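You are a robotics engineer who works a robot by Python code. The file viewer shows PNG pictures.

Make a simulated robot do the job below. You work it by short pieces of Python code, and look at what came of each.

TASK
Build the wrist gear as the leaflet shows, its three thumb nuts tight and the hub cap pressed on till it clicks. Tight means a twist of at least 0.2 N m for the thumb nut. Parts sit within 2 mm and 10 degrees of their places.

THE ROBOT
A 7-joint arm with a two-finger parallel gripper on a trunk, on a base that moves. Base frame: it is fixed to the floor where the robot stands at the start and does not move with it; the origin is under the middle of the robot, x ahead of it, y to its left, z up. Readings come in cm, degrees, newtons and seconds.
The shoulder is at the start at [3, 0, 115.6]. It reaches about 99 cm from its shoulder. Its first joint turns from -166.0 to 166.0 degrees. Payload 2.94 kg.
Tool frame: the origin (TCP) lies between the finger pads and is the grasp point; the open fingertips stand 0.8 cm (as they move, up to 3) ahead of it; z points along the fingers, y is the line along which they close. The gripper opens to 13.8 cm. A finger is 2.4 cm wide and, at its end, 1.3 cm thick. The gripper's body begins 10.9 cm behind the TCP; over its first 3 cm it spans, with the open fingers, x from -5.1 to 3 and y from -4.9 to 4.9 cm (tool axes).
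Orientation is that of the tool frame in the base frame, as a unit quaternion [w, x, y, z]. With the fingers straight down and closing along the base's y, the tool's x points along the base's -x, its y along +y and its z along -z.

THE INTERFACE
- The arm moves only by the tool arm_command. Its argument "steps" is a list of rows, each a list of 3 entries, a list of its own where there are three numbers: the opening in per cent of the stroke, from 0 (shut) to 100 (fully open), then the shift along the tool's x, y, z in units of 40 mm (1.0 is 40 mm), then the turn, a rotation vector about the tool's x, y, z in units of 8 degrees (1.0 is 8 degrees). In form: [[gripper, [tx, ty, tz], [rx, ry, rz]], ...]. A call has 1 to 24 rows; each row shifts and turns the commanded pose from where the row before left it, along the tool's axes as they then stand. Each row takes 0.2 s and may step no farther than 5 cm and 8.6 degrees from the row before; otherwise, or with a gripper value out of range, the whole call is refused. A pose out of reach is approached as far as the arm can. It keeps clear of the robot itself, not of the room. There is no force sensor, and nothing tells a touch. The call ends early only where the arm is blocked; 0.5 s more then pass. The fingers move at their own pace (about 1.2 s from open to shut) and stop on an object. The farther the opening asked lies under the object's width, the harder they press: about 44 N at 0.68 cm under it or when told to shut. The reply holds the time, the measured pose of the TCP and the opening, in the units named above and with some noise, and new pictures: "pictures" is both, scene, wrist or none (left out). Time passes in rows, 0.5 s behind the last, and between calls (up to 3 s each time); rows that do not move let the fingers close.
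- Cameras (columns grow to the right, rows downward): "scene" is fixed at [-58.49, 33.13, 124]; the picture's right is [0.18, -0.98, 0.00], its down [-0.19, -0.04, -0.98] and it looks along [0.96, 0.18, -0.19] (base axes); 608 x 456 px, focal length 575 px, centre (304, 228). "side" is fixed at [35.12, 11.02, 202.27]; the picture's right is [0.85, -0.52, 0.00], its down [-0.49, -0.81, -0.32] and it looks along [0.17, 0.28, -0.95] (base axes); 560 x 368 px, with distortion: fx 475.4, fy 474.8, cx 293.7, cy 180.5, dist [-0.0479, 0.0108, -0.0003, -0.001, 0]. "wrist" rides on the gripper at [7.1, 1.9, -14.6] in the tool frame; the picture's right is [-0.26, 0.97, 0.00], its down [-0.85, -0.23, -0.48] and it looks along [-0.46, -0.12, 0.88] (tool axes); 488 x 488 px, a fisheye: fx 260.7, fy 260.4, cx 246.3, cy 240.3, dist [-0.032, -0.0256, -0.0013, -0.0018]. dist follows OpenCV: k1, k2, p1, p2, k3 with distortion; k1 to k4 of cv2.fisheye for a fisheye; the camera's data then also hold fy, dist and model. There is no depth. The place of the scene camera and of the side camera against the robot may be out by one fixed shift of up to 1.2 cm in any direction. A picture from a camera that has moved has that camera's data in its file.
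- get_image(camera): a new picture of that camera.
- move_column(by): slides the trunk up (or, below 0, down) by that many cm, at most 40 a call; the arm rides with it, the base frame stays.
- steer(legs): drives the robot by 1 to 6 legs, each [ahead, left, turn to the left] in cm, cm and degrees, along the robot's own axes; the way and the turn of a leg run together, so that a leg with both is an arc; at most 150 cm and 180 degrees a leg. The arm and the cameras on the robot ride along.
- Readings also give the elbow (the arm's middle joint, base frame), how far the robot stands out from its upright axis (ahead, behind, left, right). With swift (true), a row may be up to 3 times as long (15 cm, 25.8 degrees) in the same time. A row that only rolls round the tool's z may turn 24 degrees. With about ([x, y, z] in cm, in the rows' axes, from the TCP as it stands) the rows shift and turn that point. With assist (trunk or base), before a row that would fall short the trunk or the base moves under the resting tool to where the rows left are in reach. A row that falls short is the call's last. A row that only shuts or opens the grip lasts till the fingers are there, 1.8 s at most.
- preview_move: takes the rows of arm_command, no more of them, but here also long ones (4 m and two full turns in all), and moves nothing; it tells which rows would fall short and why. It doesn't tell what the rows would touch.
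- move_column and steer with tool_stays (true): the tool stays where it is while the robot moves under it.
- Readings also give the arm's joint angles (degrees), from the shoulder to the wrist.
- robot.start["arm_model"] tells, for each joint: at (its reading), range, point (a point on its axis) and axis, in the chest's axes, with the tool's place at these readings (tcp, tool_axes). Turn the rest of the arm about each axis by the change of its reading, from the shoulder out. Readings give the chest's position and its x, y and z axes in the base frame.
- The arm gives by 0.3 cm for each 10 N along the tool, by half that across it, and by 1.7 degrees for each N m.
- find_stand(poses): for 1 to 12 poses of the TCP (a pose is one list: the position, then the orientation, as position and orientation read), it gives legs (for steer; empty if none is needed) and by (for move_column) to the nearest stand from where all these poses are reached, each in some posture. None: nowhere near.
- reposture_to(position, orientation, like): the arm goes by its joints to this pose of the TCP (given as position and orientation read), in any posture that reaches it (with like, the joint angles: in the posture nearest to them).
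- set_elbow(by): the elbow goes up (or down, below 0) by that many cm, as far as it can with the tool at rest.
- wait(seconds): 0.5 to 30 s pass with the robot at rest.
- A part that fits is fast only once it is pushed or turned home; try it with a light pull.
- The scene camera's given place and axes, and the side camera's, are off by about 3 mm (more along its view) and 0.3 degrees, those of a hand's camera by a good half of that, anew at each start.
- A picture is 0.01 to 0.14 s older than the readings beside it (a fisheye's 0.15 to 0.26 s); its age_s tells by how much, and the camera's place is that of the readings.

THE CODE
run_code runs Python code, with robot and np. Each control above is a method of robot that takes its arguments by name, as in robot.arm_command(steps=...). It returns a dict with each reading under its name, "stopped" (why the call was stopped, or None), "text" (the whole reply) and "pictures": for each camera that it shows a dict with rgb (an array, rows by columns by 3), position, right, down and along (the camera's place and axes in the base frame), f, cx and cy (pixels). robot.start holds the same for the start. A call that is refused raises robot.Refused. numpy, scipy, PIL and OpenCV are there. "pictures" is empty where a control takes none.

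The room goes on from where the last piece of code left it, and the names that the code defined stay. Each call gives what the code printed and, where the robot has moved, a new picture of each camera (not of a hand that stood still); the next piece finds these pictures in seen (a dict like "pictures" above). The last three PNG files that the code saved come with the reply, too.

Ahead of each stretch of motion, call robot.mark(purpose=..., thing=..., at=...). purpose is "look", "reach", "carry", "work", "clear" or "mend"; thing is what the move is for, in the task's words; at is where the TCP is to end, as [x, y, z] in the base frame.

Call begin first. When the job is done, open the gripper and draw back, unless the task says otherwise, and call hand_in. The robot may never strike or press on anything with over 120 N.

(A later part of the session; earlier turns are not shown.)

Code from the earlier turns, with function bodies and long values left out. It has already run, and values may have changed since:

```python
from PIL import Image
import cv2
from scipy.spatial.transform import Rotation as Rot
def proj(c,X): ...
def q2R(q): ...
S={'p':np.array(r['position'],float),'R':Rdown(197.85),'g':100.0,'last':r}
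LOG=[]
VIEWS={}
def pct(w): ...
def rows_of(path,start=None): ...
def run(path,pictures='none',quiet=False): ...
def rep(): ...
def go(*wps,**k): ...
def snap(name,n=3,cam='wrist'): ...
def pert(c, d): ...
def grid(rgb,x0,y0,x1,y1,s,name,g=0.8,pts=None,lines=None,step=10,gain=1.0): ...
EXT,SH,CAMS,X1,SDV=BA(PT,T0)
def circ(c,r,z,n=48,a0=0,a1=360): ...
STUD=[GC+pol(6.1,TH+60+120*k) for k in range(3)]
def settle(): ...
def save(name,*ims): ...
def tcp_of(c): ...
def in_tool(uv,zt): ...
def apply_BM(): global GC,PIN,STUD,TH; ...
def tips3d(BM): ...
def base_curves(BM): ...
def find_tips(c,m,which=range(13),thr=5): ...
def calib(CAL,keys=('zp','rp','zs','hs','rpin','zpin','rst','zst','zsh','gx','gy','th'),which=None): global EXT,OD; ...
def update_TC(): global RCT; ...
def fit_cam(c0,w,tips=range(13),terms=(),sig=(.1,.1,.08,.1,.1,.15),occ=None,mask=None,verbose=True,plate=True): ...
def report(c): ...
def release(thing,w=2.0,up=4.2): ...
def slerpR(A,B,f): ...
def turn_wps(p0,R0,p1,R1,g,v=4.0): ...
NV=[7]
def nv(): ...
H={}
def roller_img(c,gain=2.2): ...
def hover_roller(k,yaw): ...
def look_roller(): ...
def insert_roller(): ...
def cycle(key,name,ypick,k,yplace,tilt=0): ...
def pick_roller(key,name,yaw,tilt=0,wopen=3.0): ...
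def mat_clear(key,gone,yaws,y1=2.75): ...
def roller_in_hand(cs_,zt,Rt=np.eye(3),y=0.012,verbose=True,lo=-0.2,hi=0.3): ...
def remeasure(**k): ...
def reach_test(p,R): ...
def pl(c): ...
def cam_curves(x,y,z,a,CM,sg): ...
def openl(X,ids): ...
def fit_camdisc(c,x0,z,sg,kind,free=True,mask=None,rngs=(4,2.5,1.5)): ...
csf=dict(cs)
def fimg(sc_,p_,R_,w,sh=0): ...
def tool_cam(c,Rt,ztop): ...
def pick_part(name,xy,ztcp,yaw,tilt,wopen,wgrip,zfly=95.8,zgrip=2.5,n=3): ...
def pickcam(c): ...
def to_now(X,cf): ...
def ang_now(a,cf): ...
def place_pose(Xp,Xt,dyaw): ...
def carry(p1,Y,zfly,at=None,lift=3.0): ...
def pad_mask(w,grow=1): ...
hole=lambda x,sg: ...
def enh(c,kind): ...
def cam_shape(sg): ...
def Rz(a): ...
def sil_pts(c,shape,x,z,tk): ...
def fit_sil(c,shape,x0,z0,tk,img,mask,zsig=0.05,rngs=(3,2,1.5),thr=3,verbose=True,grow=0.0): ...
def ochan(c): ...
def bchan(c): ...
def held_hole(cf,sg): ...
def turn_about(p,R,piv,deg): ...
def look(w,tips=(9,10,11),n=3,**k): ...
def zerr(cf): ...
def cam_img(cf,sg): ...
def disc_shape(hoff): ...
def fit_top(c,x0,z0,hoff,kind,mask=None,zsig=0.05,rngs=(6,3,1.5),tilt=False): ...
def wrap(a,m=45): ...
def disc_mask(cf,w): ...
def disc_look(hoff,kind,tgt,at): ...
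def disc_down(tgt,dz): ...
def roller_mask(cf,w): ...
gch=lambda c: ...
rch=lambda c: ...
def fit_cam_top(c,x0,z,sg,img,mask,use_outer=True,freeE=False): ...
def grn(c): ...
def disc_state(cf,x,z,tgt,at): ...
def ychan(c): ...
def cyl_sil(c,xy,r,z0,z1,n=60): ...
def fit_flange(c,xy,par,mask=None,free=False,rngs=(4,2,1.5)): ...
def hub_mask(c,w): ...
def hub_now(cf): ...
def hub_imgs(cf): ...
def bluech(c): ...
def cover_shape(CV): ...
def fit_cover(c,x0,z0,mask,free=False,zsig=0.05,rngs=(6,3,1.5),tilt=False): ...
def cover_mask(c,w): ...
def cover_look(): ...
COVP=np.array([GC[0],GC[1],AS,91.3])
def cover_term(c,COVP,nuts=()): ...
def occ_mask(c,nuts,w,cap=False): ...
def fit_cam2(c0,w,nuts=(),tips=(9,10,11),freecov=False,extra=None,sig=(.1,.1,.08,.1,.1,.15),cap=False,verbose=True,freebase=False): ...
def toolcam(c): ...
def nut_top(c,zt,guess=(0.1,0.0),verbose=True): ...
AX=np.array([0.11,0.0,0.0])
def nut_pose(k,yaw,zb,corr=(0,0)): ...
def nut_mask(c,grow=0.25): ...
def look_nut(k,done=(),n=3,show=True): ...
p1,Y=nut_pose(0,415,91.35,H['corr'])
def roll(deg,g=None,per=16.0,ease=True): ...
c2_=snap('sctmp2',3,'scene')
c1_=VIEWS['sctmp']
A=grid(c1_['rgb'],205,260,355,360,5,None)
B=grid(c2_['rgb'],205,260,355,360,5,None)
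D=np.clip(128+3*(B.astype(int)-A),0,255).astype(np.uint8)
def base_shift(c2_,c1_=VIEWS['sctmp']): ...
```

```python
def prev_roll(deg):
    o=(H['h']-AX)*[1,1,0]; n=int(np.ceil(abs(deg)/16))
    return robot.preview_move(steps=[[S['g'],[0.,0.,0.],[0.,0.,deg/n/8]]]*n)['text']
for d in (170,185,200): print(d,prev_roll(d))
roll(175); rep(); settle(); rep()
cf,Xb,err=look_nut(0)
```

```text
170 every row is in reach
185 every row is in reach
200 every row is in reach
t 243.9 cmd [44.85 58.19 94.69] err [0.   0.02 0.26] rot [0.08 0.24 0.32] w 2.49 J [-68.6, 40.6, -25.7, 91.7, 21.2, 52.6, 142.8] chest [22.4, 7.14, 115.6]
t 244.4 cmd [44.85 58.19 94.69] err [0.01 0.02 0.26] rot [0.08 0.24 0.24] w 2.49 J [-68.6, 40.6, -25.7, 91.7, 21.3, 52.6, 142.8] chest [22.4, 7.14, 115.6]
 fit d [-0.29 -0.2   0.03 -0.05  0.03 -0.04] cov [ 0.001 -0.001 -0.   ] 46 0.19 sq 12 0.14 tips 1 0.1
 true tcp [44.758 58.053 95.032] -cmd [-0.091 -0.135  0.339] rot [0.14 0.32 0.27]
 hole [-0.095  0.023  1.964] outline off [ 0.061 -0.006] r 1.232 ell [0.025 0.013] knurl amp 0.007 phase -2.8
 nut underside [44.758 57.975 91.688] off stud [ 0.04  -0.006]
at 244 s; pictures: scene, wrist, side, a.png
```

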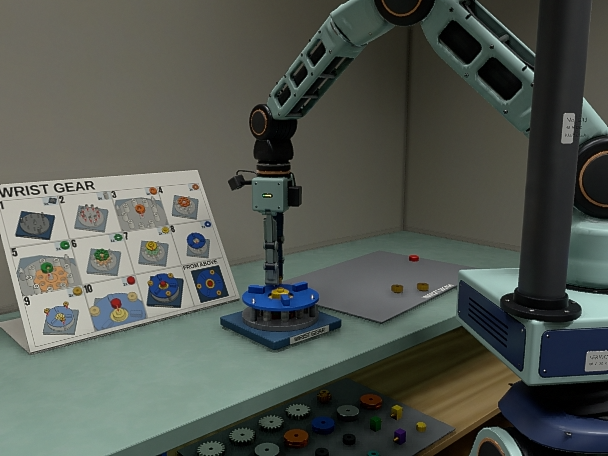

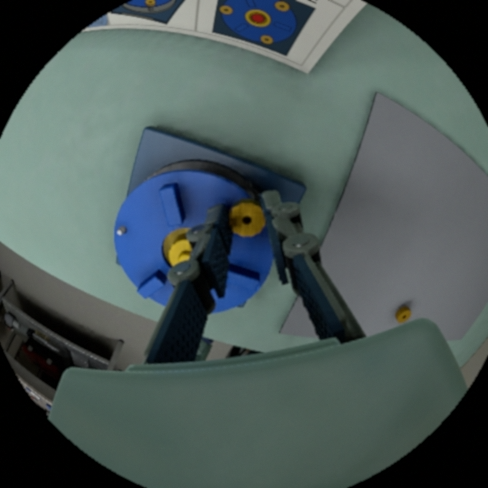

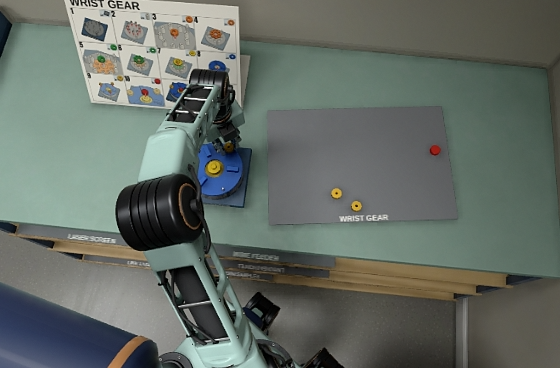

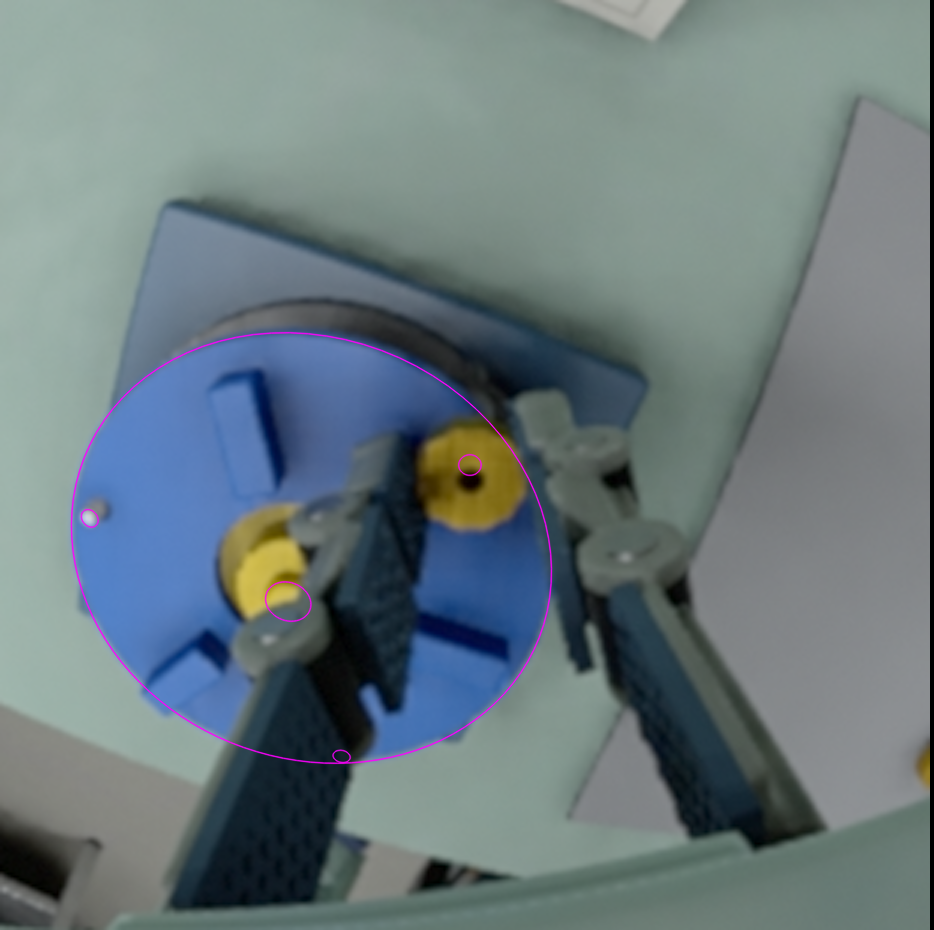

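```python
def rewind(deg,ztcp,xy,wopen=3.7,wgrip=2.15,test=False):
    """open, wind the wrist back by deg on the stud's axis, close again"""
    g=pct(wopen); p1=np.r_[xy,ztcp]
    R1=S['R']@Rot.from_euler('z',-8,degrees=True).as_matrix()
    path=[(S['p'].copy(),S['R'].copy(),g),(p1,R1,g)]
    rest=deg-8; n=int(np.ceil(rest/23.5)); w=np.r_[0.7,np.ones(n-1),0.5]; R=R1
    for a in rest*w/w.sum():
        R=R@Rot.from_euler('z',-a,degrees=True).as_matrix(); path.append((p1,R,g))
    path+=[(p1,R,pct(wgrip))]*2
    if test: return robot.preview_move(steps=rows_of(path))['text']
    rows=rows_of(path)
    run(path,quiet=True); H['yawp']+=deg; H['h']=np.r_[AX[:2],H['h'][2]]
_rows_of=rows_of
def rows_of(path,start=None):
    return [[g,[0.0 if abs(v)<1e-9 else v for v in t],[0.0 if abs(v)<1e-9 else v for v in r]] for g,t,r in _rows_of(path,start)]
print(H['corr'],H['yawp'])
xy=STUD[0][:2]+H['corr']
for d in (330,345,360): print(d,rewind(d,94.92,xy,test=True))
```

```text
[0.15538143 0.03679019] 90.0
330 every row is in reach
345 every row is in reach
360 every row is in reach
at 244 s; pictures: scene, wrist, side
```

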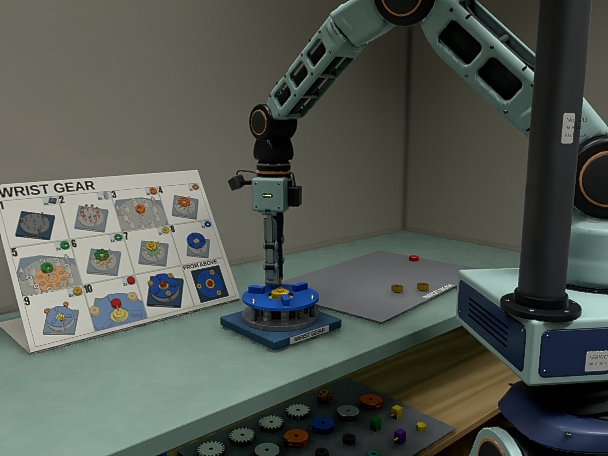

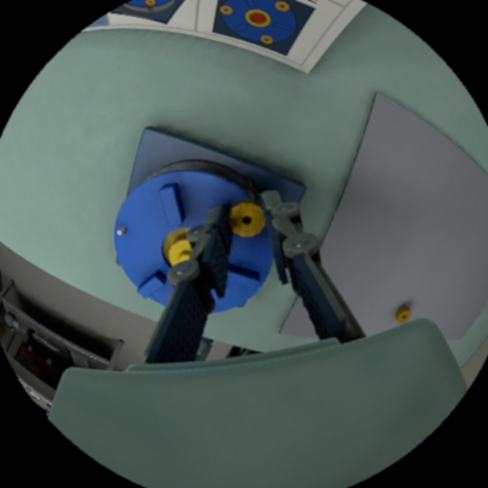

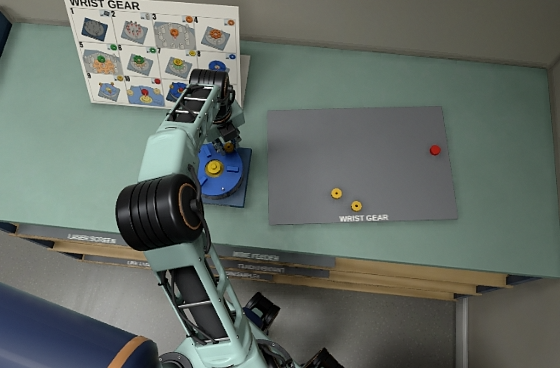

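```python
def rewind(deg,ztcp,xy,wopen=3.7,wgrip=2.15,test=False):
    g=pct(wopen); p1=np.r_[xy,ztcp]
    R1=S['R']@Rot.from_euler('z',-8,degrees=True).as_matrix()
    path=[(S['p'].copy(),S['R'].copy(),g),(p1,R1,g)]
    rest=deg-8; n=int(np.ceil(rest/23.5+0.7)); w=np.r_[0.8,np.ones(n-2),0.5]; R=R1
    for a in rest*w/w.sum():
        R=R@Rot.from_euler('z',-a,degrees=True).as_matrix(); path.append((p1,R,g))
    path+=[(p1,R,g),(p1,R,pct(wgrip))]
    if test: return robot.preview_move(steps=rows_of(path))['text']
    run(path,quiet=True); H['yawp']+=deg; H['h']=np.r_[AX[:2],H['h'][2]]
rewind(330,94.9,xy); rep()
c0=snap(nv(),3); h0,_,_=nut_top(c0,H['zt'],(0.1,0))
H['turned']=325
roll(200); H['turned']+=200; rep(); settle(); rep()
cf,Xb,err=look_nut(0)
base_shift(snap('sctmp2',2,'scene'))
```

```text
t 249.0 cmd [44.87 58.02 94.9 ] err [-0.12  0.12 -0.02] rot [-0.21  0.14  0.  ] w 2.49 J [-17.7, 48.7, 49.6, 91.8, -41.5, 59.7, -142.4] chest [22.23, 7.08, 115.61]
 hole [ 0.028 -0.109  1.964] outline off [0.073 0.008] r 1.259 ell [0.003 0.   ] knurl amp 0.003 phase 12.4
t 252.2 cmd [44.87 58.02 94.9 ] err [-0.06  0.    0.01] rot [ 0.06  0.51 -0.23] w 2.49 J [-46.9, 38.0, 5.0, 91.9, -3.4, 50.4, 31.1] chest [22.23, 7.06, 115.61]
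t 252.7 cmd [44.87 58.02 94.9 ] err [-0.06  0.    0.01] rot [ 0.06  0.51 -0.27] w 2.49 J [-46.9, 38.0, 5.0, 91.9, -3.4, 50.4, 31.1] chest [22.23, 7.06, 115.61]
 fit d [ 0.07 -0.1  -0.03  0.   -0.04  0.04] cov [ 0.    -0.001  0.   ] 93 0.18 sq 34 0.15 tips 2 0.07
 true tcp [44.823 58.014 94.931] -cmd [-0.05  -0.004  0.031] rot [ 0.01  0.44 -0.28]
 hole [ 0.076 -0.006  1.964] outline off [0.001 0.009] r 1.212 ell [0.017 0.007] knurl amp 0.005 phase 1.4
 nut underside [44.739 57.953 91.588] off stud [ 0.021 -0.028]
 base corners moved px [[-0.009999999776482582, -0.07000000029802322], [-0.07000000029802322, -0.019999999552965164], [0.019999999552965164, 0.019999999552965164]]
at 253 s; pictures: scene, wrist, side, a.png
```

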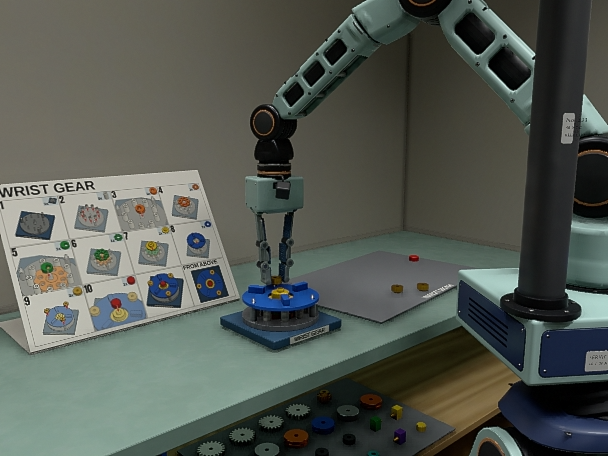

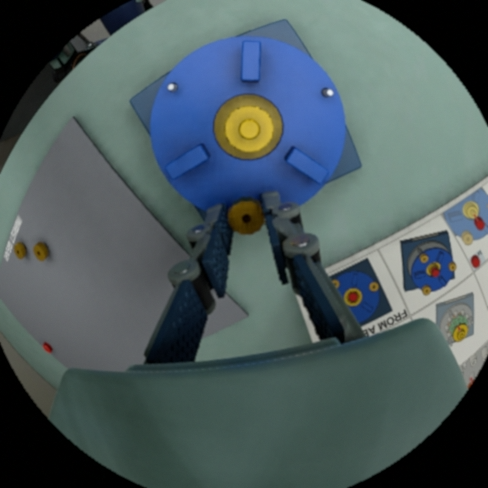

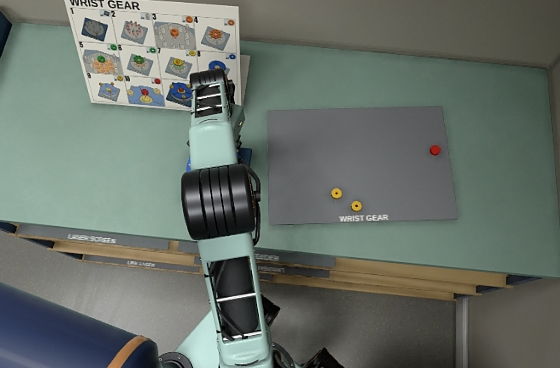

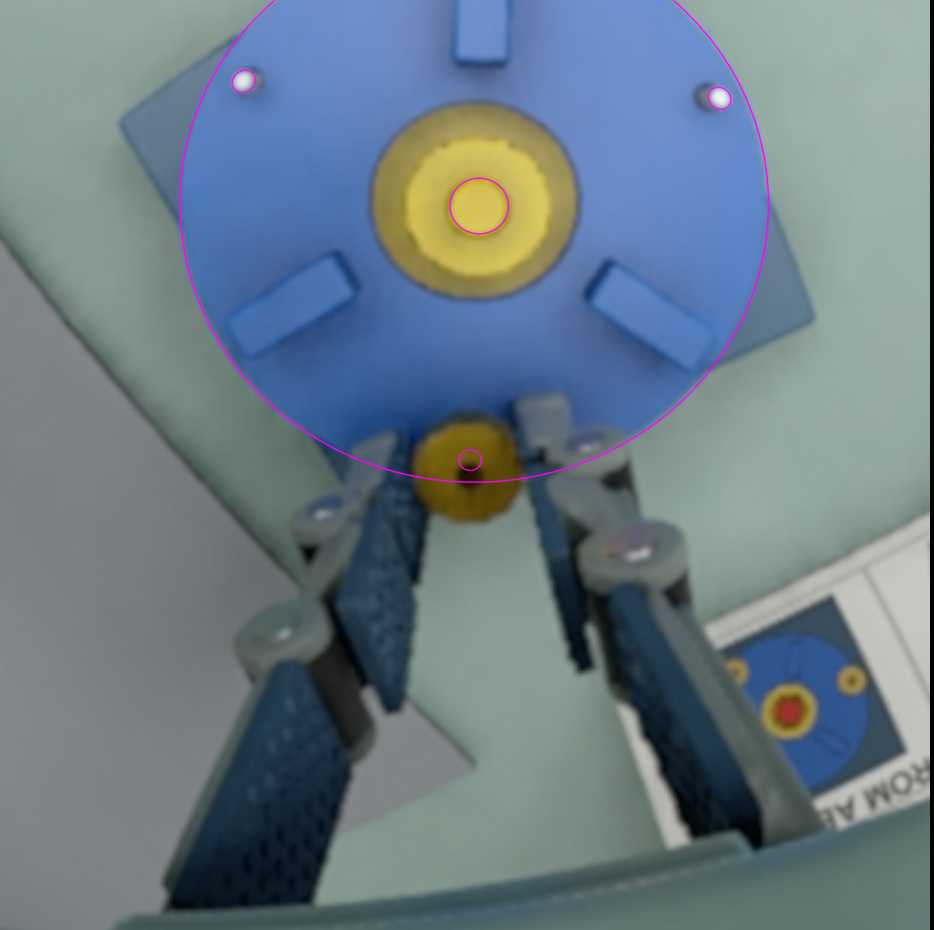

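```python
c2_=snap('sctmp2',8,'scene'); cs=dict(csf); cs['rgb']=c2_['rgb']
uv=proj(cs,np.r_[STUD[0][:2],92.3])[0]; print(uv)
L=[(proj(cs,circ(STUD[0],1.3,91.35+1.38)),(255,0,255)),(proj(cs,circ(STUD[0],1.3,91.85+1.38)),(0,255,0)),(proj(cs,circ(COVP[:2],7.0,91.35,96)),(255,255,0))]
A=grid(cs['rgb'],uv[0]-25,uv[1]-20,uv[0]+25,uv[1]+20,14,None,g=0.6); B=grid(cs['rgb'],uv[0]-25,uv[1]-20,uv[0]+25,uv[1]+20,14,None,g=0.6,lines=L)
save('a.png',A,B)
ims=[]
for k in range(NV[0]-7,NV[0]+1):
    v=VIEWS['w%d'%k]; ims.append(grid(v['rgb'],217,188,277,248,6,None,g=0.6)); print(k,v['cmd'][0].round(2),v['read']['time_s'])
Image.fromarray(np.concatenate([np.concatenate(ims[:4],1),np.concatenate(ims[4:],1)],0)).save('b.png')
```

```text
[274.98216057 280.82141662]
72 [69.04 53.52 89.2 ] 230.8
73 [44.83 58.2  95.89] 235.0
74 [44.95 58.17 95.14] 237.0
75 [44.95 58.17 94.69] 238.5
76 [44.88 57.85 94.69] 241.2
77 [44.85 58.19 94.69] 244.4
78 [44.87 58.02 94.9 ] 249.0
79 [44.87 58.02 94.9 ] 252.7
at 253 s; pictures: a.png, b.png
```

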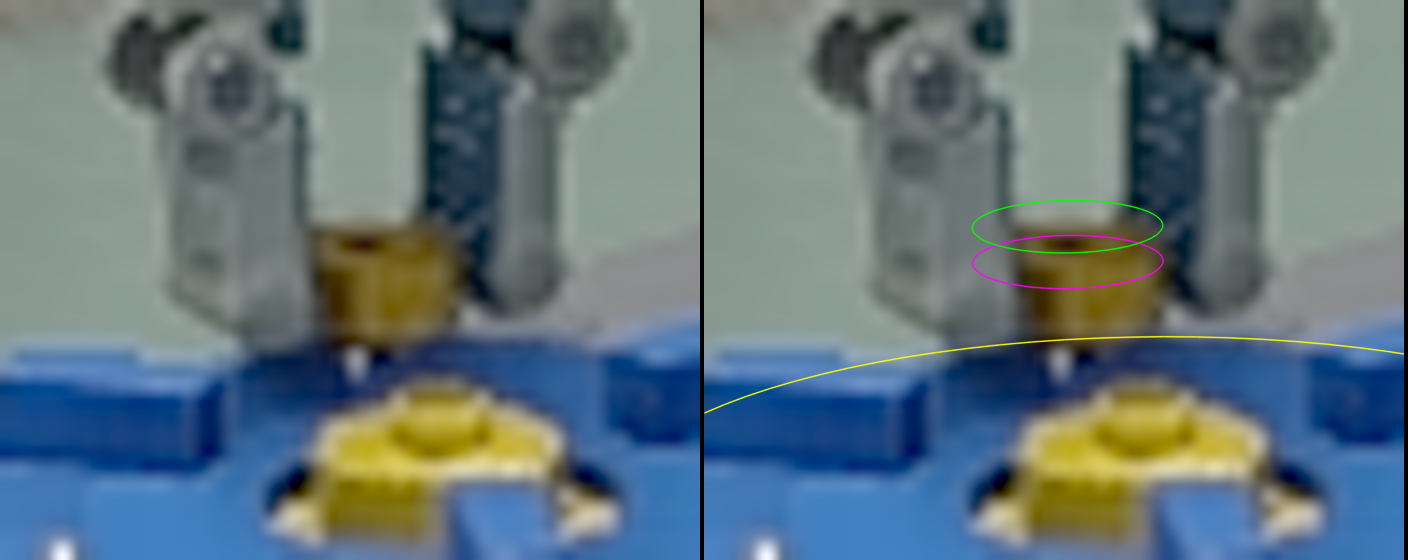

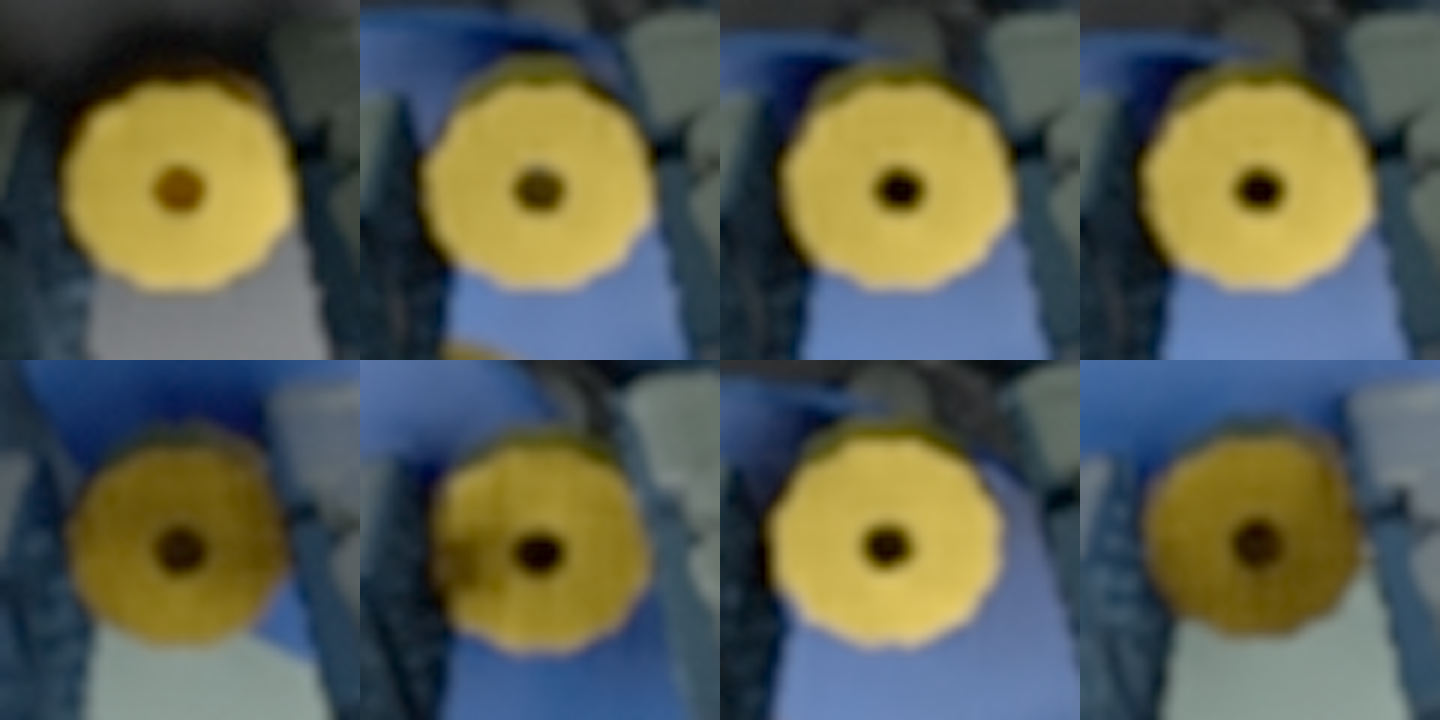

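```python
def screw(deg,dz=0.0,g=None,per=16.0):
    """clockwise on the tool's own axis; the first (short) row also presses down by dz"""
    g=S['g'] if g is None else g; p=S['p']-[0,0,dz]; R=S['R']; path=[]
    a0=min(8.0,deg); n=int(np.ceil((deg-a0)/per+0.5)); w=np.r_[np.ones(n-1),0.5] if n>1 else np.ones(1)
    for a in np.r_[a0,(deg-a0)*w/w.sum()] if deg>a0 else [a0]:
        R=R@Rot.from_euler('z',a,degrees=True).as_matrix(); path.append((p,R,g))
    run(path,quiet=True); H['yawp']-=deg; H['turned']+=deg
print(prev_roll(160))
screw(160,0.3); rep(); settle(); rep()
cf,Xb,err=look_nut(0)
def scene_nut(k,n=8):
    c2_=snap('sctmp2',n,'scene'); base_shift(c2_); cs=dict(csf); cs['rgb']=c2_['rgb']
    uv=proj(cs,np.r_[STUD[k][:2],92.3])[0]
    L=[(proj(cs,circ(STUD[k],1.3,91.35+1.38)),(255,0,255)),(proj(cs,circ(STUD[k],1.3,91.85+1.38)),(0,255,0)),(proj(cs,circ(COVP[:2],7.0,91.35,96)),(255,255,0))]
    A=grid(cs['rgb'],uv[0]-25,uv[1]-20,uv[0]+25,uv[1]+20,14,None,g=0.6); B=grid(cs['rgb'],uv[0]-25,uv[1]-20,uv[0]+25,uv[1]+20,14,None,g=0.6,lines=L)
    save('b.png',A,B)
scene_nut(0)
```

```text
every row is in reach
t 255.4 cmd [44.87 58.02 94.6 ] err [-0.01  0.11  0.23] rot [0.1  0.06 0.1 ] w 2.49 J [-74.6, 42.9, -34.6, 92.1, 28.8, 54.2, 167.6] chest [22.2, 7.03, 115.58]
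t 255.9 cmd [44.87 58.02 94.6 ] err [-0.01  0.11  0.23] rot [0.1  0.06 0.1 ] w 2.49 J [-74.6, 42.8, -34.7, 92.1, 28.8, 54.2, 167.7] chest [22.22, 7.03, 115.59]
 fit d [-0.2  -0.12  0.   -0.14  0.03 -0.03] cov [ 0.001 -0.    -0.001] 36 0.2 sq 13 0.1 tips 0 
 true tcp [44.713 57.933 94.87 ] -cmd [-0.16  -0.085  0.27 ] rot [0.07 0.23 0.02]
 hole [0.018 0.007 1.964] outline off [ 0.07  -0.001] r 1.264 ell [0.005 0.011] knurl amp 0.008 phase -2.2
 nut underside [44.715 57.959 91.527] off stud [-0.002 -0.023]
 base corners moved px [[0.009999999776482582, -0.05999999865889549], [-0.009999999776482582, -0.029999999329447746], [-0.10999999940395355, -0.009999999776482582]]
at 256 s; pictures: scene, wrist, side, a.png, b.png
```

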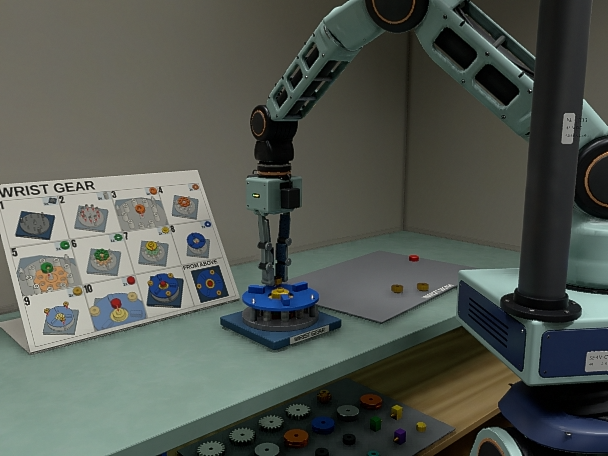

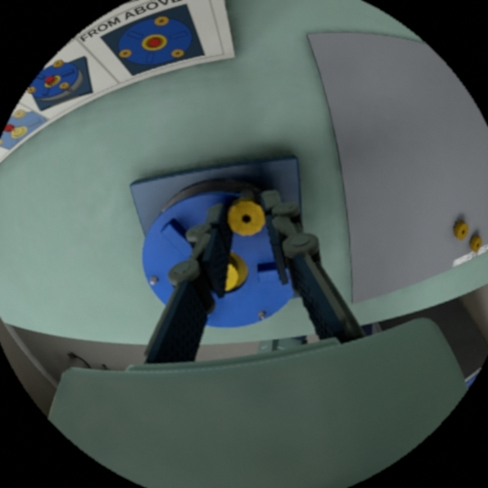

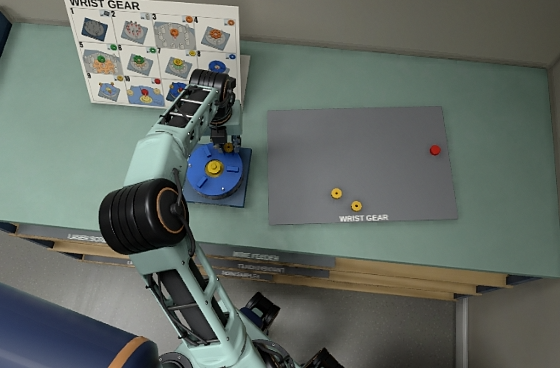

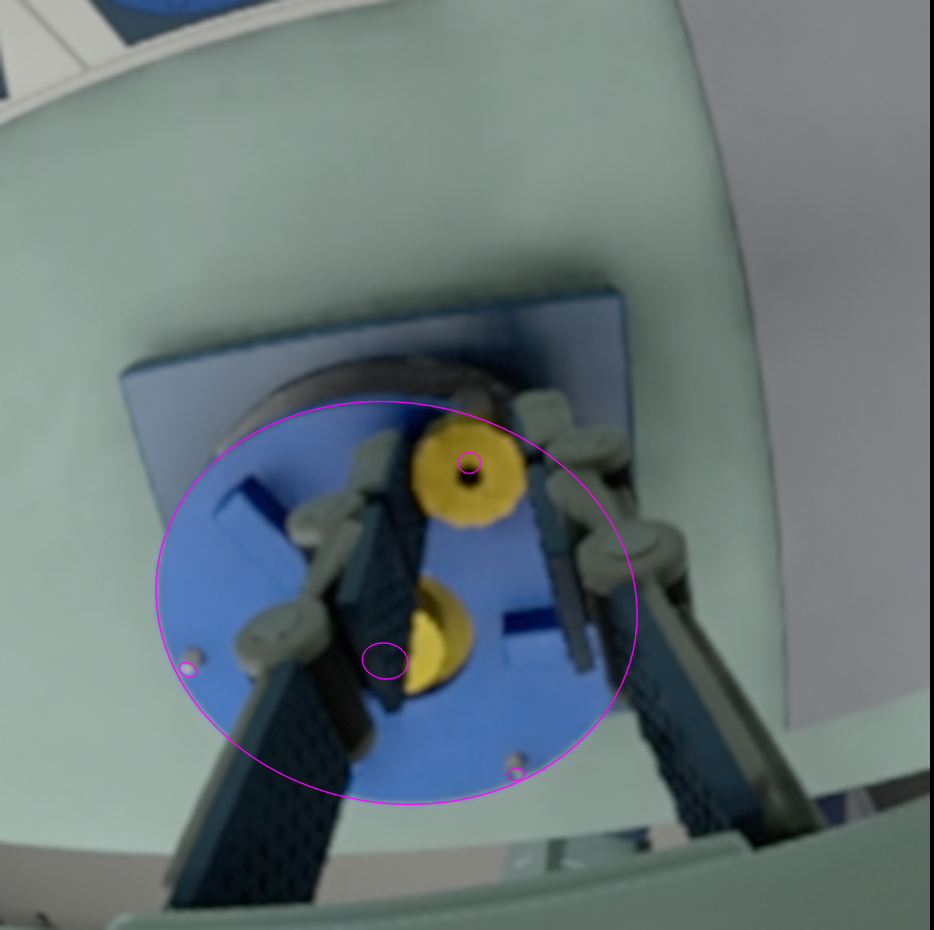

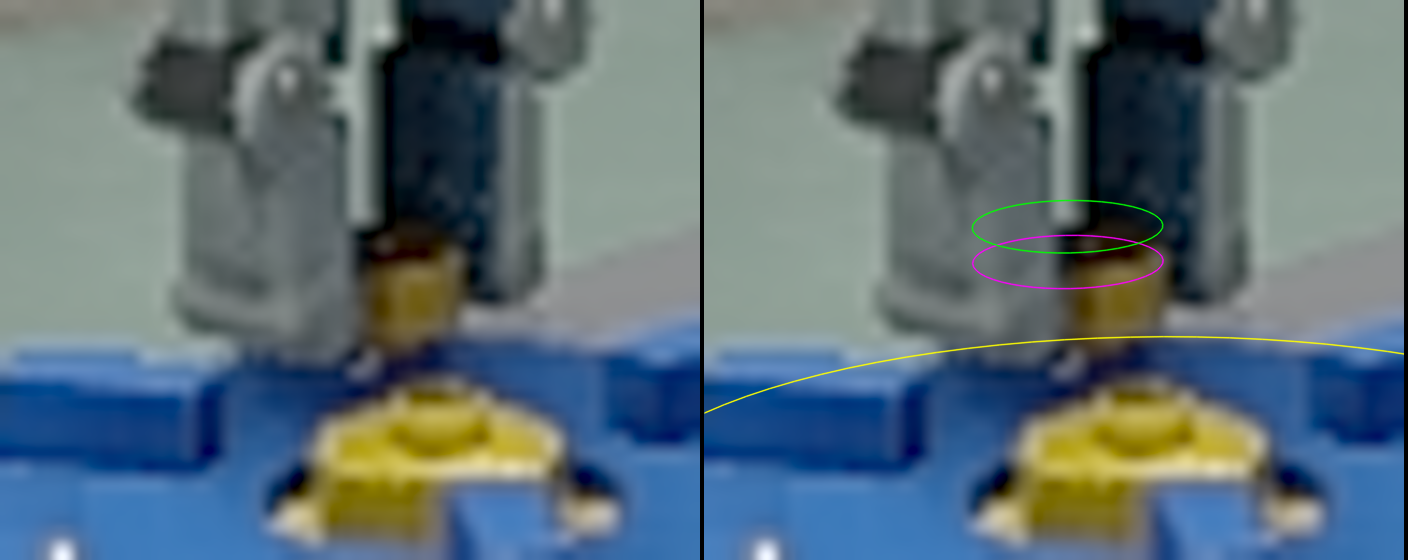

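```python
def nut_z(cf,k):
    """height of the nut's underside from where its hole is seen on the stud's axis"""
    p_,R_=tcp_of(cf); h,_,_=nut_top(cf,H['zt'],H['h'][:2],verbose=False); X=p_+R_@h; d=X-cf['position']; d/=np.linalg.norm(d)
    t=((STUD[k][:2]-X[:2])@d[:2])/(d[:2]@d[:2]); Y=X+t*d
    print(' nut top z',Y[2].round(3),'underside',(Y[2]-1.38).round(3),'miss',np.linalg.norm(Y[:2]-STUD[k][:2]).round(3)); return Y[2]-1.38
for k in (74,75,77,79,80):
    v=VIEWS['w%d'%k]; f_=fit_cam2(pert(v,EXT),2.49,nuts=(0,),extra=nut_mask(v),verbose=False); print(k,end=''); nut_z(f_,0)
print(rewind(360,94.8,xy,test=True))
rewind(360,94.8,xy); rep()
screw(360,0.2); rep(); settle(); rep()
cf,Xb,err=look_nut(0); nut_z(cf,0); scene_nut(0)
```

```text
74 nut top z 93.129 underside 91.749 miss 0.019
75 nut top z 93.127 underside 91.747 miss 0.022
77 nut top z 93.07 underside 91.69 miss 0.055
79 nut top z 93.023 underside 91.643 miss 0.033
80 nut top z 92.955 underside 91.575 miss 0.026
every row is in reach
t 260.7 cmd [44.87 58.02 94.8 ] err [ 0.05  0.19 -0.03] rot [-0.11  0.2   0.41] w 2.49 J [-18.4, 48.3, 48.4, 91.7, -40.5, 59.1, -143.5] chest [22.24, 7.08, 115.58]
t 265.9 cmd [44.87 58.02 94.6 ] err [0.05 0.24 0.13] rot [0.14 0.21 0.  ] w 2.49 J [-74.6, 43.0, -34.7, 92.1, 29.0, 54.1, 167.5] chest [22.21, 7.07, 115.56]
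t 266.4 cmd [44.87 58.02 94.6 ] err [0.05 0.24 0.13] rot [ 0.14  0.21 -0.25] w 2.49 J [-74.7, 43.0, -34.8, 92.2, 29.1, 54.0, 167.7] chest [22.29, 7.24, 115.63]
 fit d [-0.23 -0.18  0.02 -0.11  0.04 -0.  ] cov [ 0.001 -0.001 -0.   ] 36 0.16 sq 13 0.13 tips 1 0.07
 true tcp [44.752 57.983 94.727] -cmd [-0.121 -0.036  0.127] rot [ 0.1   0.2  -0.17]
 hole [-0.053 -0.002  1.964] outline off [0.061 0.001] r 1.271 ell [-0.002  0.006] knurl amp 0.008 phase 0.6
 nut underside [44.712 57.952 91.384] off stud [-0.006 -0.029]
 nut top z 92.83 underside 91.45 miss 0.028
 base corners moved px [[0.029999999329447746, -0.07999999821186066], [-0.009999999776482582, -0.029999999329447746], [-0.10000000149011612, -0.019999999552965164]]
at 266 s; pictures: scene, wrist, side, a.png, b.png
```

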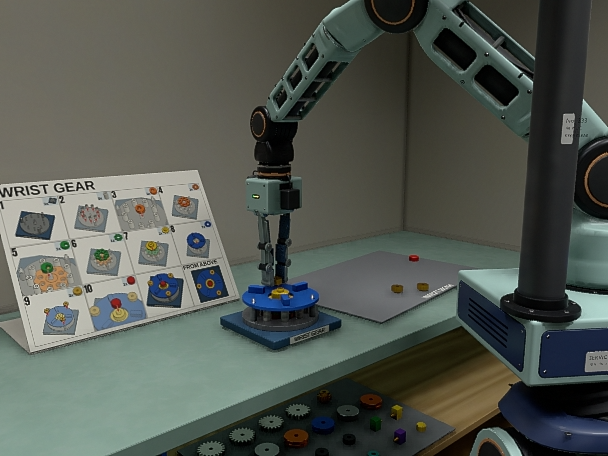

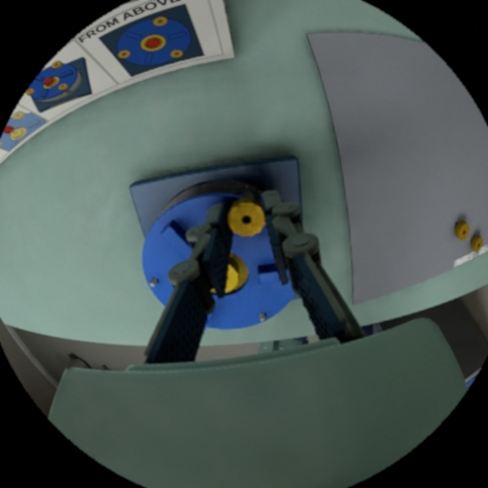

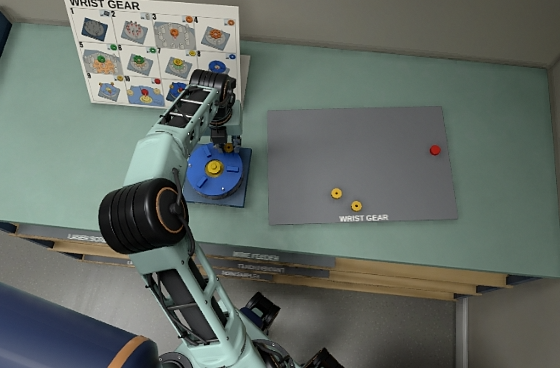

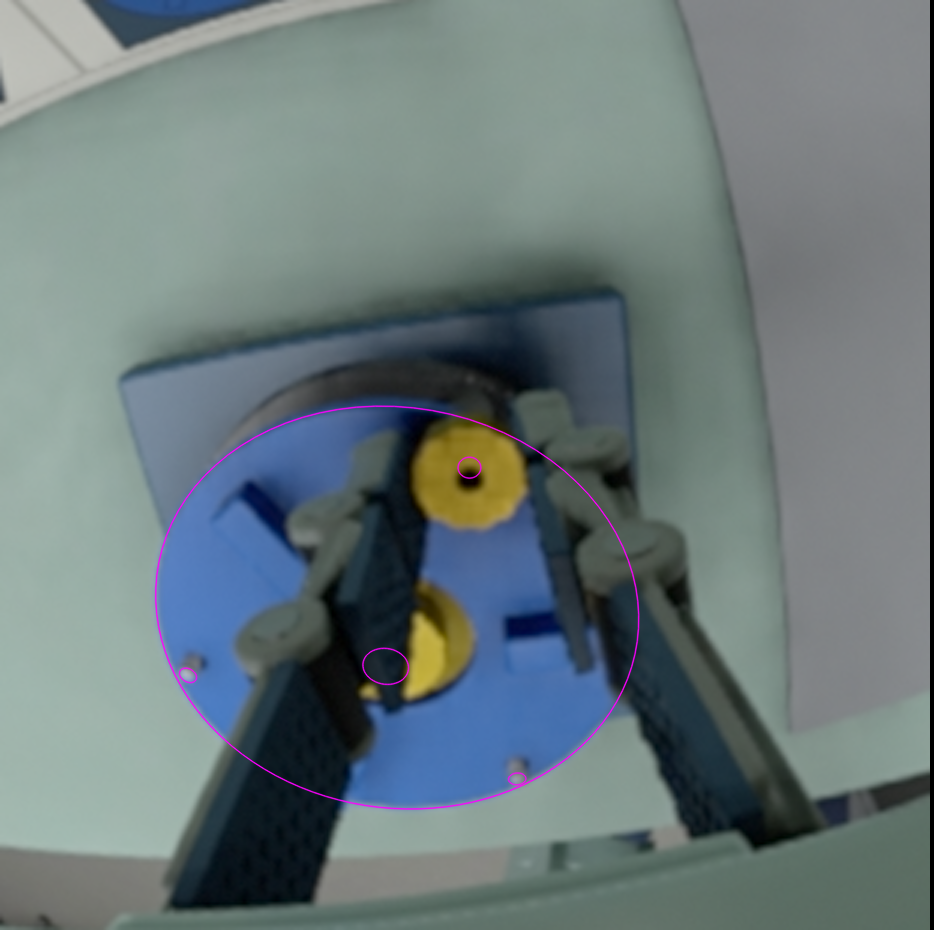

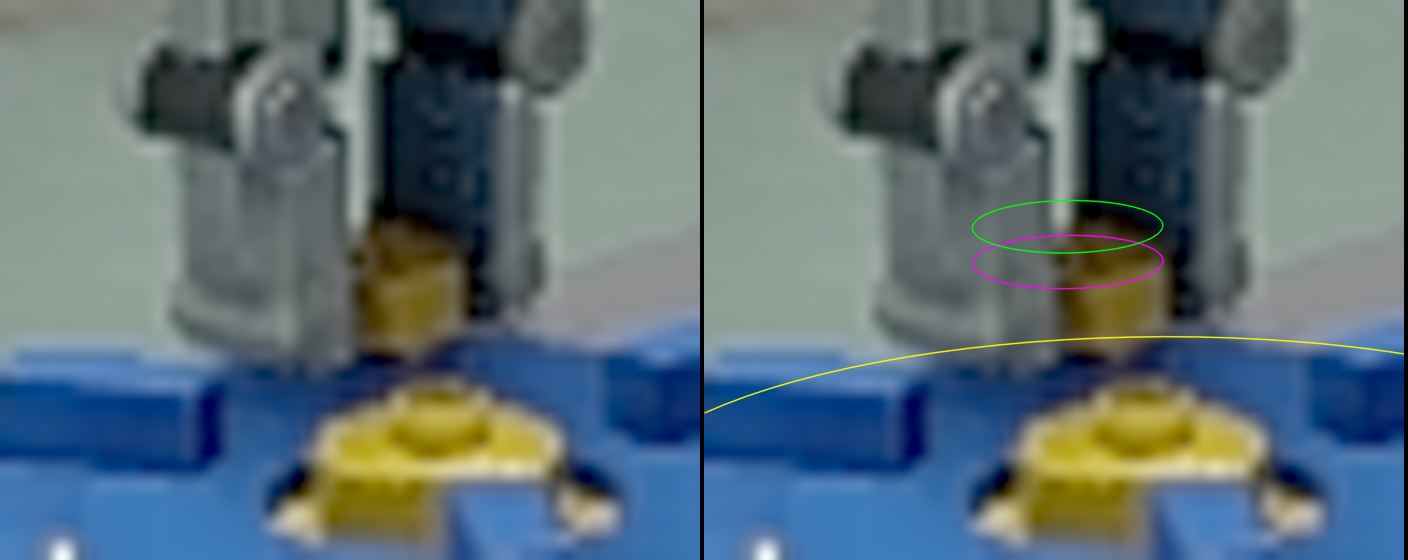

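```python
def yawerr():
    r=S['last']; return np.degrees(Rot.from_matrix(q2R(r['orientation'])@S['R'].T).as_rotvec())[2]
def base_moved():
    c2_=snap('sctmp2',2,'scene'); c1_=VIEWS['sctmp']; out=[]
    for (x0,y0,x1,y1) in [(215,308,245,335),(258,332,292,354),(320,310,347,336)]:
        a=c1_['rgb'][y0:y1,x0:x1].mean(2).astype(np.float32); b=c2_['rgb'][y0:y1,x0:x1].mean(2).astype(np.float32)
        M=np.eye(2,3,dtype=np.float32)
        try: cv2.findTransformECC(a,b,M,cv2.MOTION_TRANSLATION,(3,50,1e-5),None,1); out.append(np.hypot(*M[:,2]))
        except cv2.error: out.append(9)
    return max(out)
rewind(360,94.75,xy); rep()
for i,d in enumerate((120,80,80,80)):
    screw(d,0.15 if i==0 else 0); rep(); b=base_moved(); print(' turned',H['turned'],'twist deg',round(yawerr(),2),'base px',round(b,2))
    if yawerr()>0.6 or b>0.5: break
settle(); rep()
cf,Xb,err=look_nut(0); nut_z(cf,0); scene_nut(0)
```

```text
t 271.8 cmd [44.87 58.02 94.75] err [0.06 0.19 0.01] rot [ 0.21 -0.14  0.51] w 2.49 J [-18.3, 48.0, 48.4, 92.3, -40.7, 58.5, -143.4] chest [22.32, 7.27, 115.63]
t 274.0 cmd [44.87 58.02 94.6 ] err [-0.07  0.14  0.17] rot [-0.04  0.16  0.25] w 2.49 J [-35.1, 39.9, 22.0, 92.1, -17.7, 51.7, -38.8] chest [22.32, 7.21, 115.63]
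 turned 1165 twist deg 0.25 base px 0.06
t 275.6 cmd [44.87 58.02 94.6 ] err [-0.03  0.07  0.04] rot [-0.16  0.43 -0.01] w 2.49 J [-48.1, 38.2, 3.5, 91.9, -2.4, 50.4, 30.1] chest [22.3, 7.22, 115.63]
 turned 1245 twist deg -0.01 base px 0.07
t 277.1 cmd [44.87 58.02 94.6 ] err [-0.14  0.13  0.17] rot [0.12 0.32 0.12] w 2.49 J [-61.3, 38.9, -15.0, 92.0, 12.4, 50.8, 99.2] chest [22.31, 7.23, 115.63]
 turned 1325 twist deg 0.12 base px 0.06
t 278.8 cmd [44.87 58.02 94.6 ] err [-0.08  0.26  0.11] rot [0.08 0.31 0.41] w 2.49 J [-74.4, 43.0, -34.6, 91.9, 28.9, 54.3, 167.3] chest [22.3, 7.23, 115.64]
 turned 1405 twist deg 0.41 base px 0.11
t 279.3 cmd [44.87 58.02 94.6 ] err [-0.07  0.26  0.11] rot [-0.02  0.26  0.41] w 2.49 J [-74.4, 43.1, -34.6, 91.9, 28.9, 54.4, 167.3] chest [22.3, 7.23, 115.63]
 fit d [-0.22 -0.06 -0.08 -0.08  0.01 -0.08] cov [ 0.    -0.001 -0.   ] 38 0.25 sq 13 0.12 tips 1 0.23
 true tcp [44.75  57.969 94.731] -cmd [-0.123 -0.049  0.131] rot [-0.03  0.34  0.3 ]
 hole [-0.006  0.011  1.964] outline off [ 0.073 -0.003] r 1.263 ell [0.002 0.002] knurl amp 0.006 phase -1.2
 nut underside [44.737 57.966 91.387] off stud [ 0.019 -0.016]
 nut top z 92.762 underside 91.382 miss 0.036
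 base corners moved px [[0.019999999552965164, -0.07999999821186066], [-0.029999999329447746, -0.03999999910593033], [-0.10999999940395355, 0.0]]
at 279 s; pictures: scene, wrist, side, a.png, b.png
```

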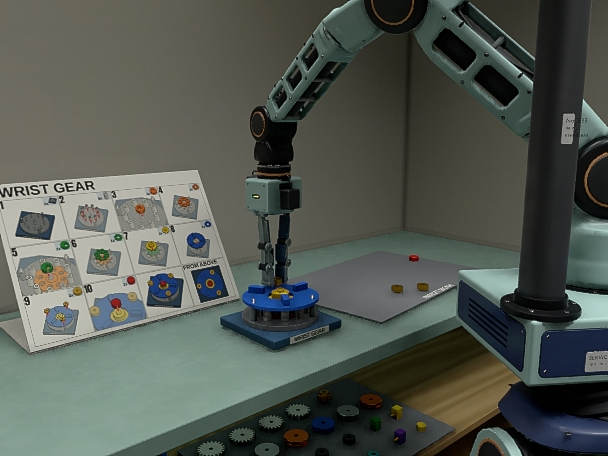

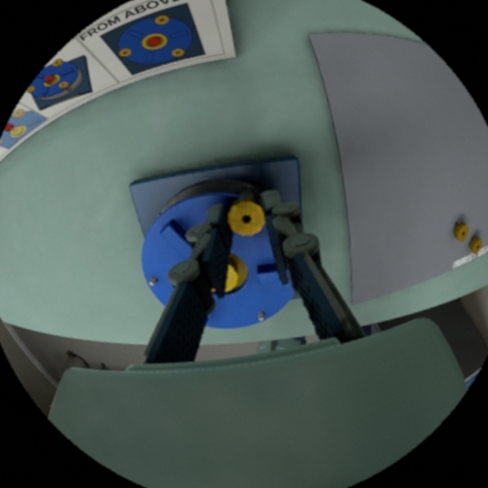

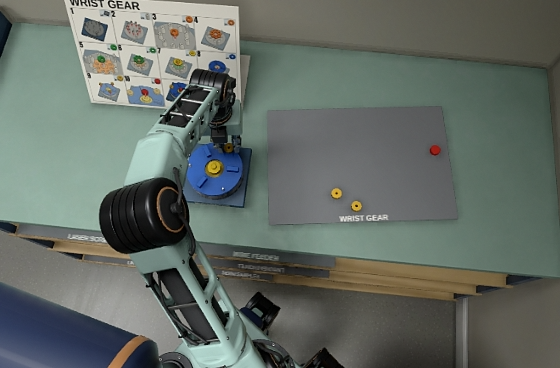

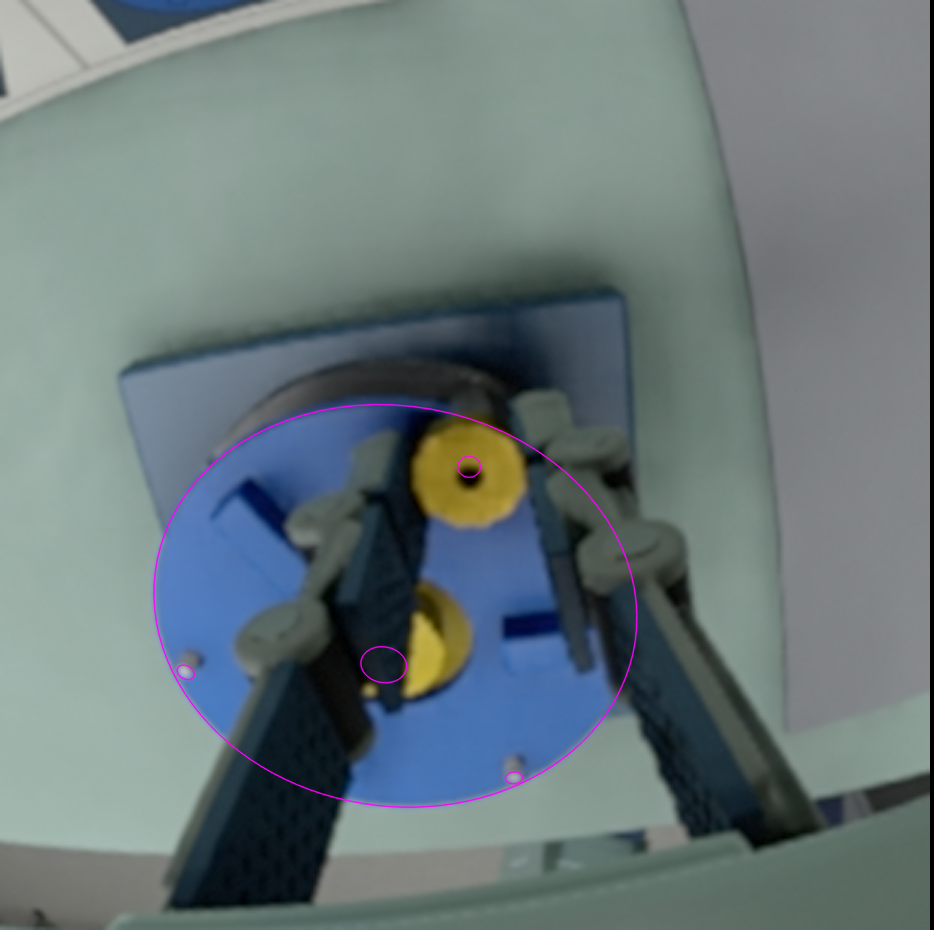

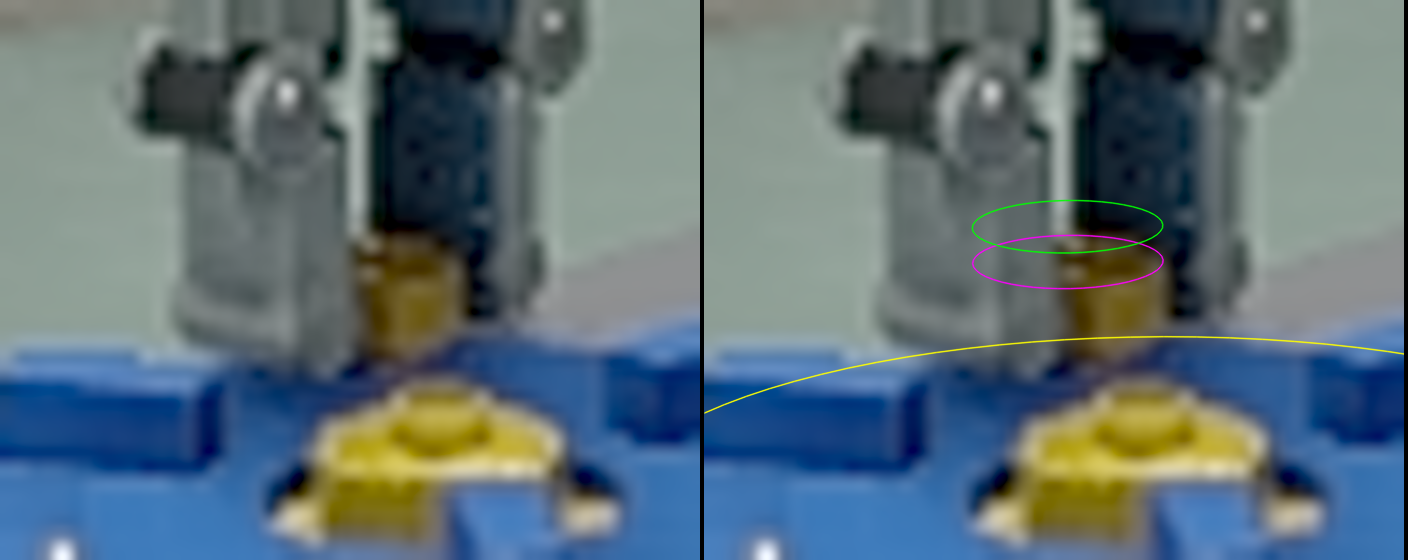

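```python
rewind(360,94.7,xy); rep(); KV=[]
for i,d in enumerate((70,70,70,75,75)):
    screw(d,0.12 if i==0 else 0); rep(); b=base_moved(); print(' turned',H['turned'],'twist deg',round(yawerr(),2),'base px',round(b,2))
    KV.append(snap(nv(),2))
    if yawerr()>0.65 or b>0.5: break
settle(); rep()
cf,Xb,err=look_nut(0); nut_z(cf,0); scene_nut(0)
save('c.png',*[grid(v['rgb'],222,193,272,243,6,None,g=0.6) for v in KV])
```

```text
t 284.2 cmd [44.87 58.02 94.7 ] err [-0.02  0.13  0.11] rot [0.1  0.06 0.41] w 2.49 J [-18.1, 48.1, 48.5, 92.3, -40.6, 58.6, -143.4] chest [22.3, 7.26, 115.63]
t 285.8 cmd [44.87 58.02 94.58] err [0.22 0.16 0.03] rot [-0.1   0.12  0.6 ] w 2.61 J [-27.3, 42.7, 33.4, 91.8, -27.4, 54.0, -82.5] chest [22.33, 7.22, 115.63]
 turned 1475 twist deg 0.6 base px 0.08
t 287.3 cmd [44.87 58.02 94.58] err [0.03 0.11 0.03] rot [-0.12  0.4   0.46] w 2.55 J [-38.0, 39.3, 17.6, 92.0, -13.8, 51.0, -21.9] chest [22.31, 7.24, 115.63]
 turned 1545 twist deg 0.46 base px 0.08
t 288.8 cmd [44.87 58.02 94.58] err [0.03 0.17 0.13] rot [0.02 0.36 0.6 ] w 2.55 J [-49.5, 38.2, 1.4, 91.9, -0.8, 50.1, 38.2] chest [22.34, 7.23, 115.63]
 turned 1615 twist deg 0.6 base px 0.07
t 290.3 cmd [44.87 58.02 94.58] err [-0.01  0.11  0.03] rot [-0.02  0.26  0.33] w 2.57 J [-62.0, 39.0, -16.1, 92.2, 13.3, 50.8, 103.4] chest [22.32, 7.24, 115.63]
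 turned 1690 twist deg 0.33 base px 0.09
t 292.0 cmd [44.87 58.02 94.58] err [-0.03  0.16  0.05] rot [0.03 0.41 0.67] w 2.54 J [-74.4, 43.0, -34.4, 92.1, 28.8, 54.1, 167.0] chest [22.3, 7.17, 115.58]
 turned 1765 twist deg 0.67 base px 0.1
t 292.7 cmd [44.87 58.02 94.58] err [-0.03  0.16  0.05] rot [0.08 0.31 0.51] w 2.54 J [-74.4, 43.1, -34.4, 92.0, 28.9, 54.2, 167.1] chest [22.29, 7.17, 115.58]
 fit d [-0.1  -0.21 -0.02 -0.12  0.01 -0.04] cov [ 0.    -0.001 -0.   ] 37 0.23 sq 13 0.1 tips 1 0.13
 true tcp [44.731 57.932 94.695] -cmd [-0.142 -0.087  0.115] rot [-0.05  0.41  0.45]
 hole [0.033 0.011 1.964] outline off [ 0.075 -0.004] r 1.262 ell [0.007 0.008] knurl amp 0.007 phase -4.5
 nut underside [44.733 57.961 91.352] off stud [ 0.015 -0.021]
 nut top z 92.737 underside 91.357 miss 0.037
 base corners moved px [[0.019999999552965164, -0.07999999821186066], [-0.03999999910593033, -0.03999999910593033], [-0.10000000149011612, -0.019999999552965164]]
at 293 s; pictures: scene, wrist, side, a.png, b.png, c.png
```

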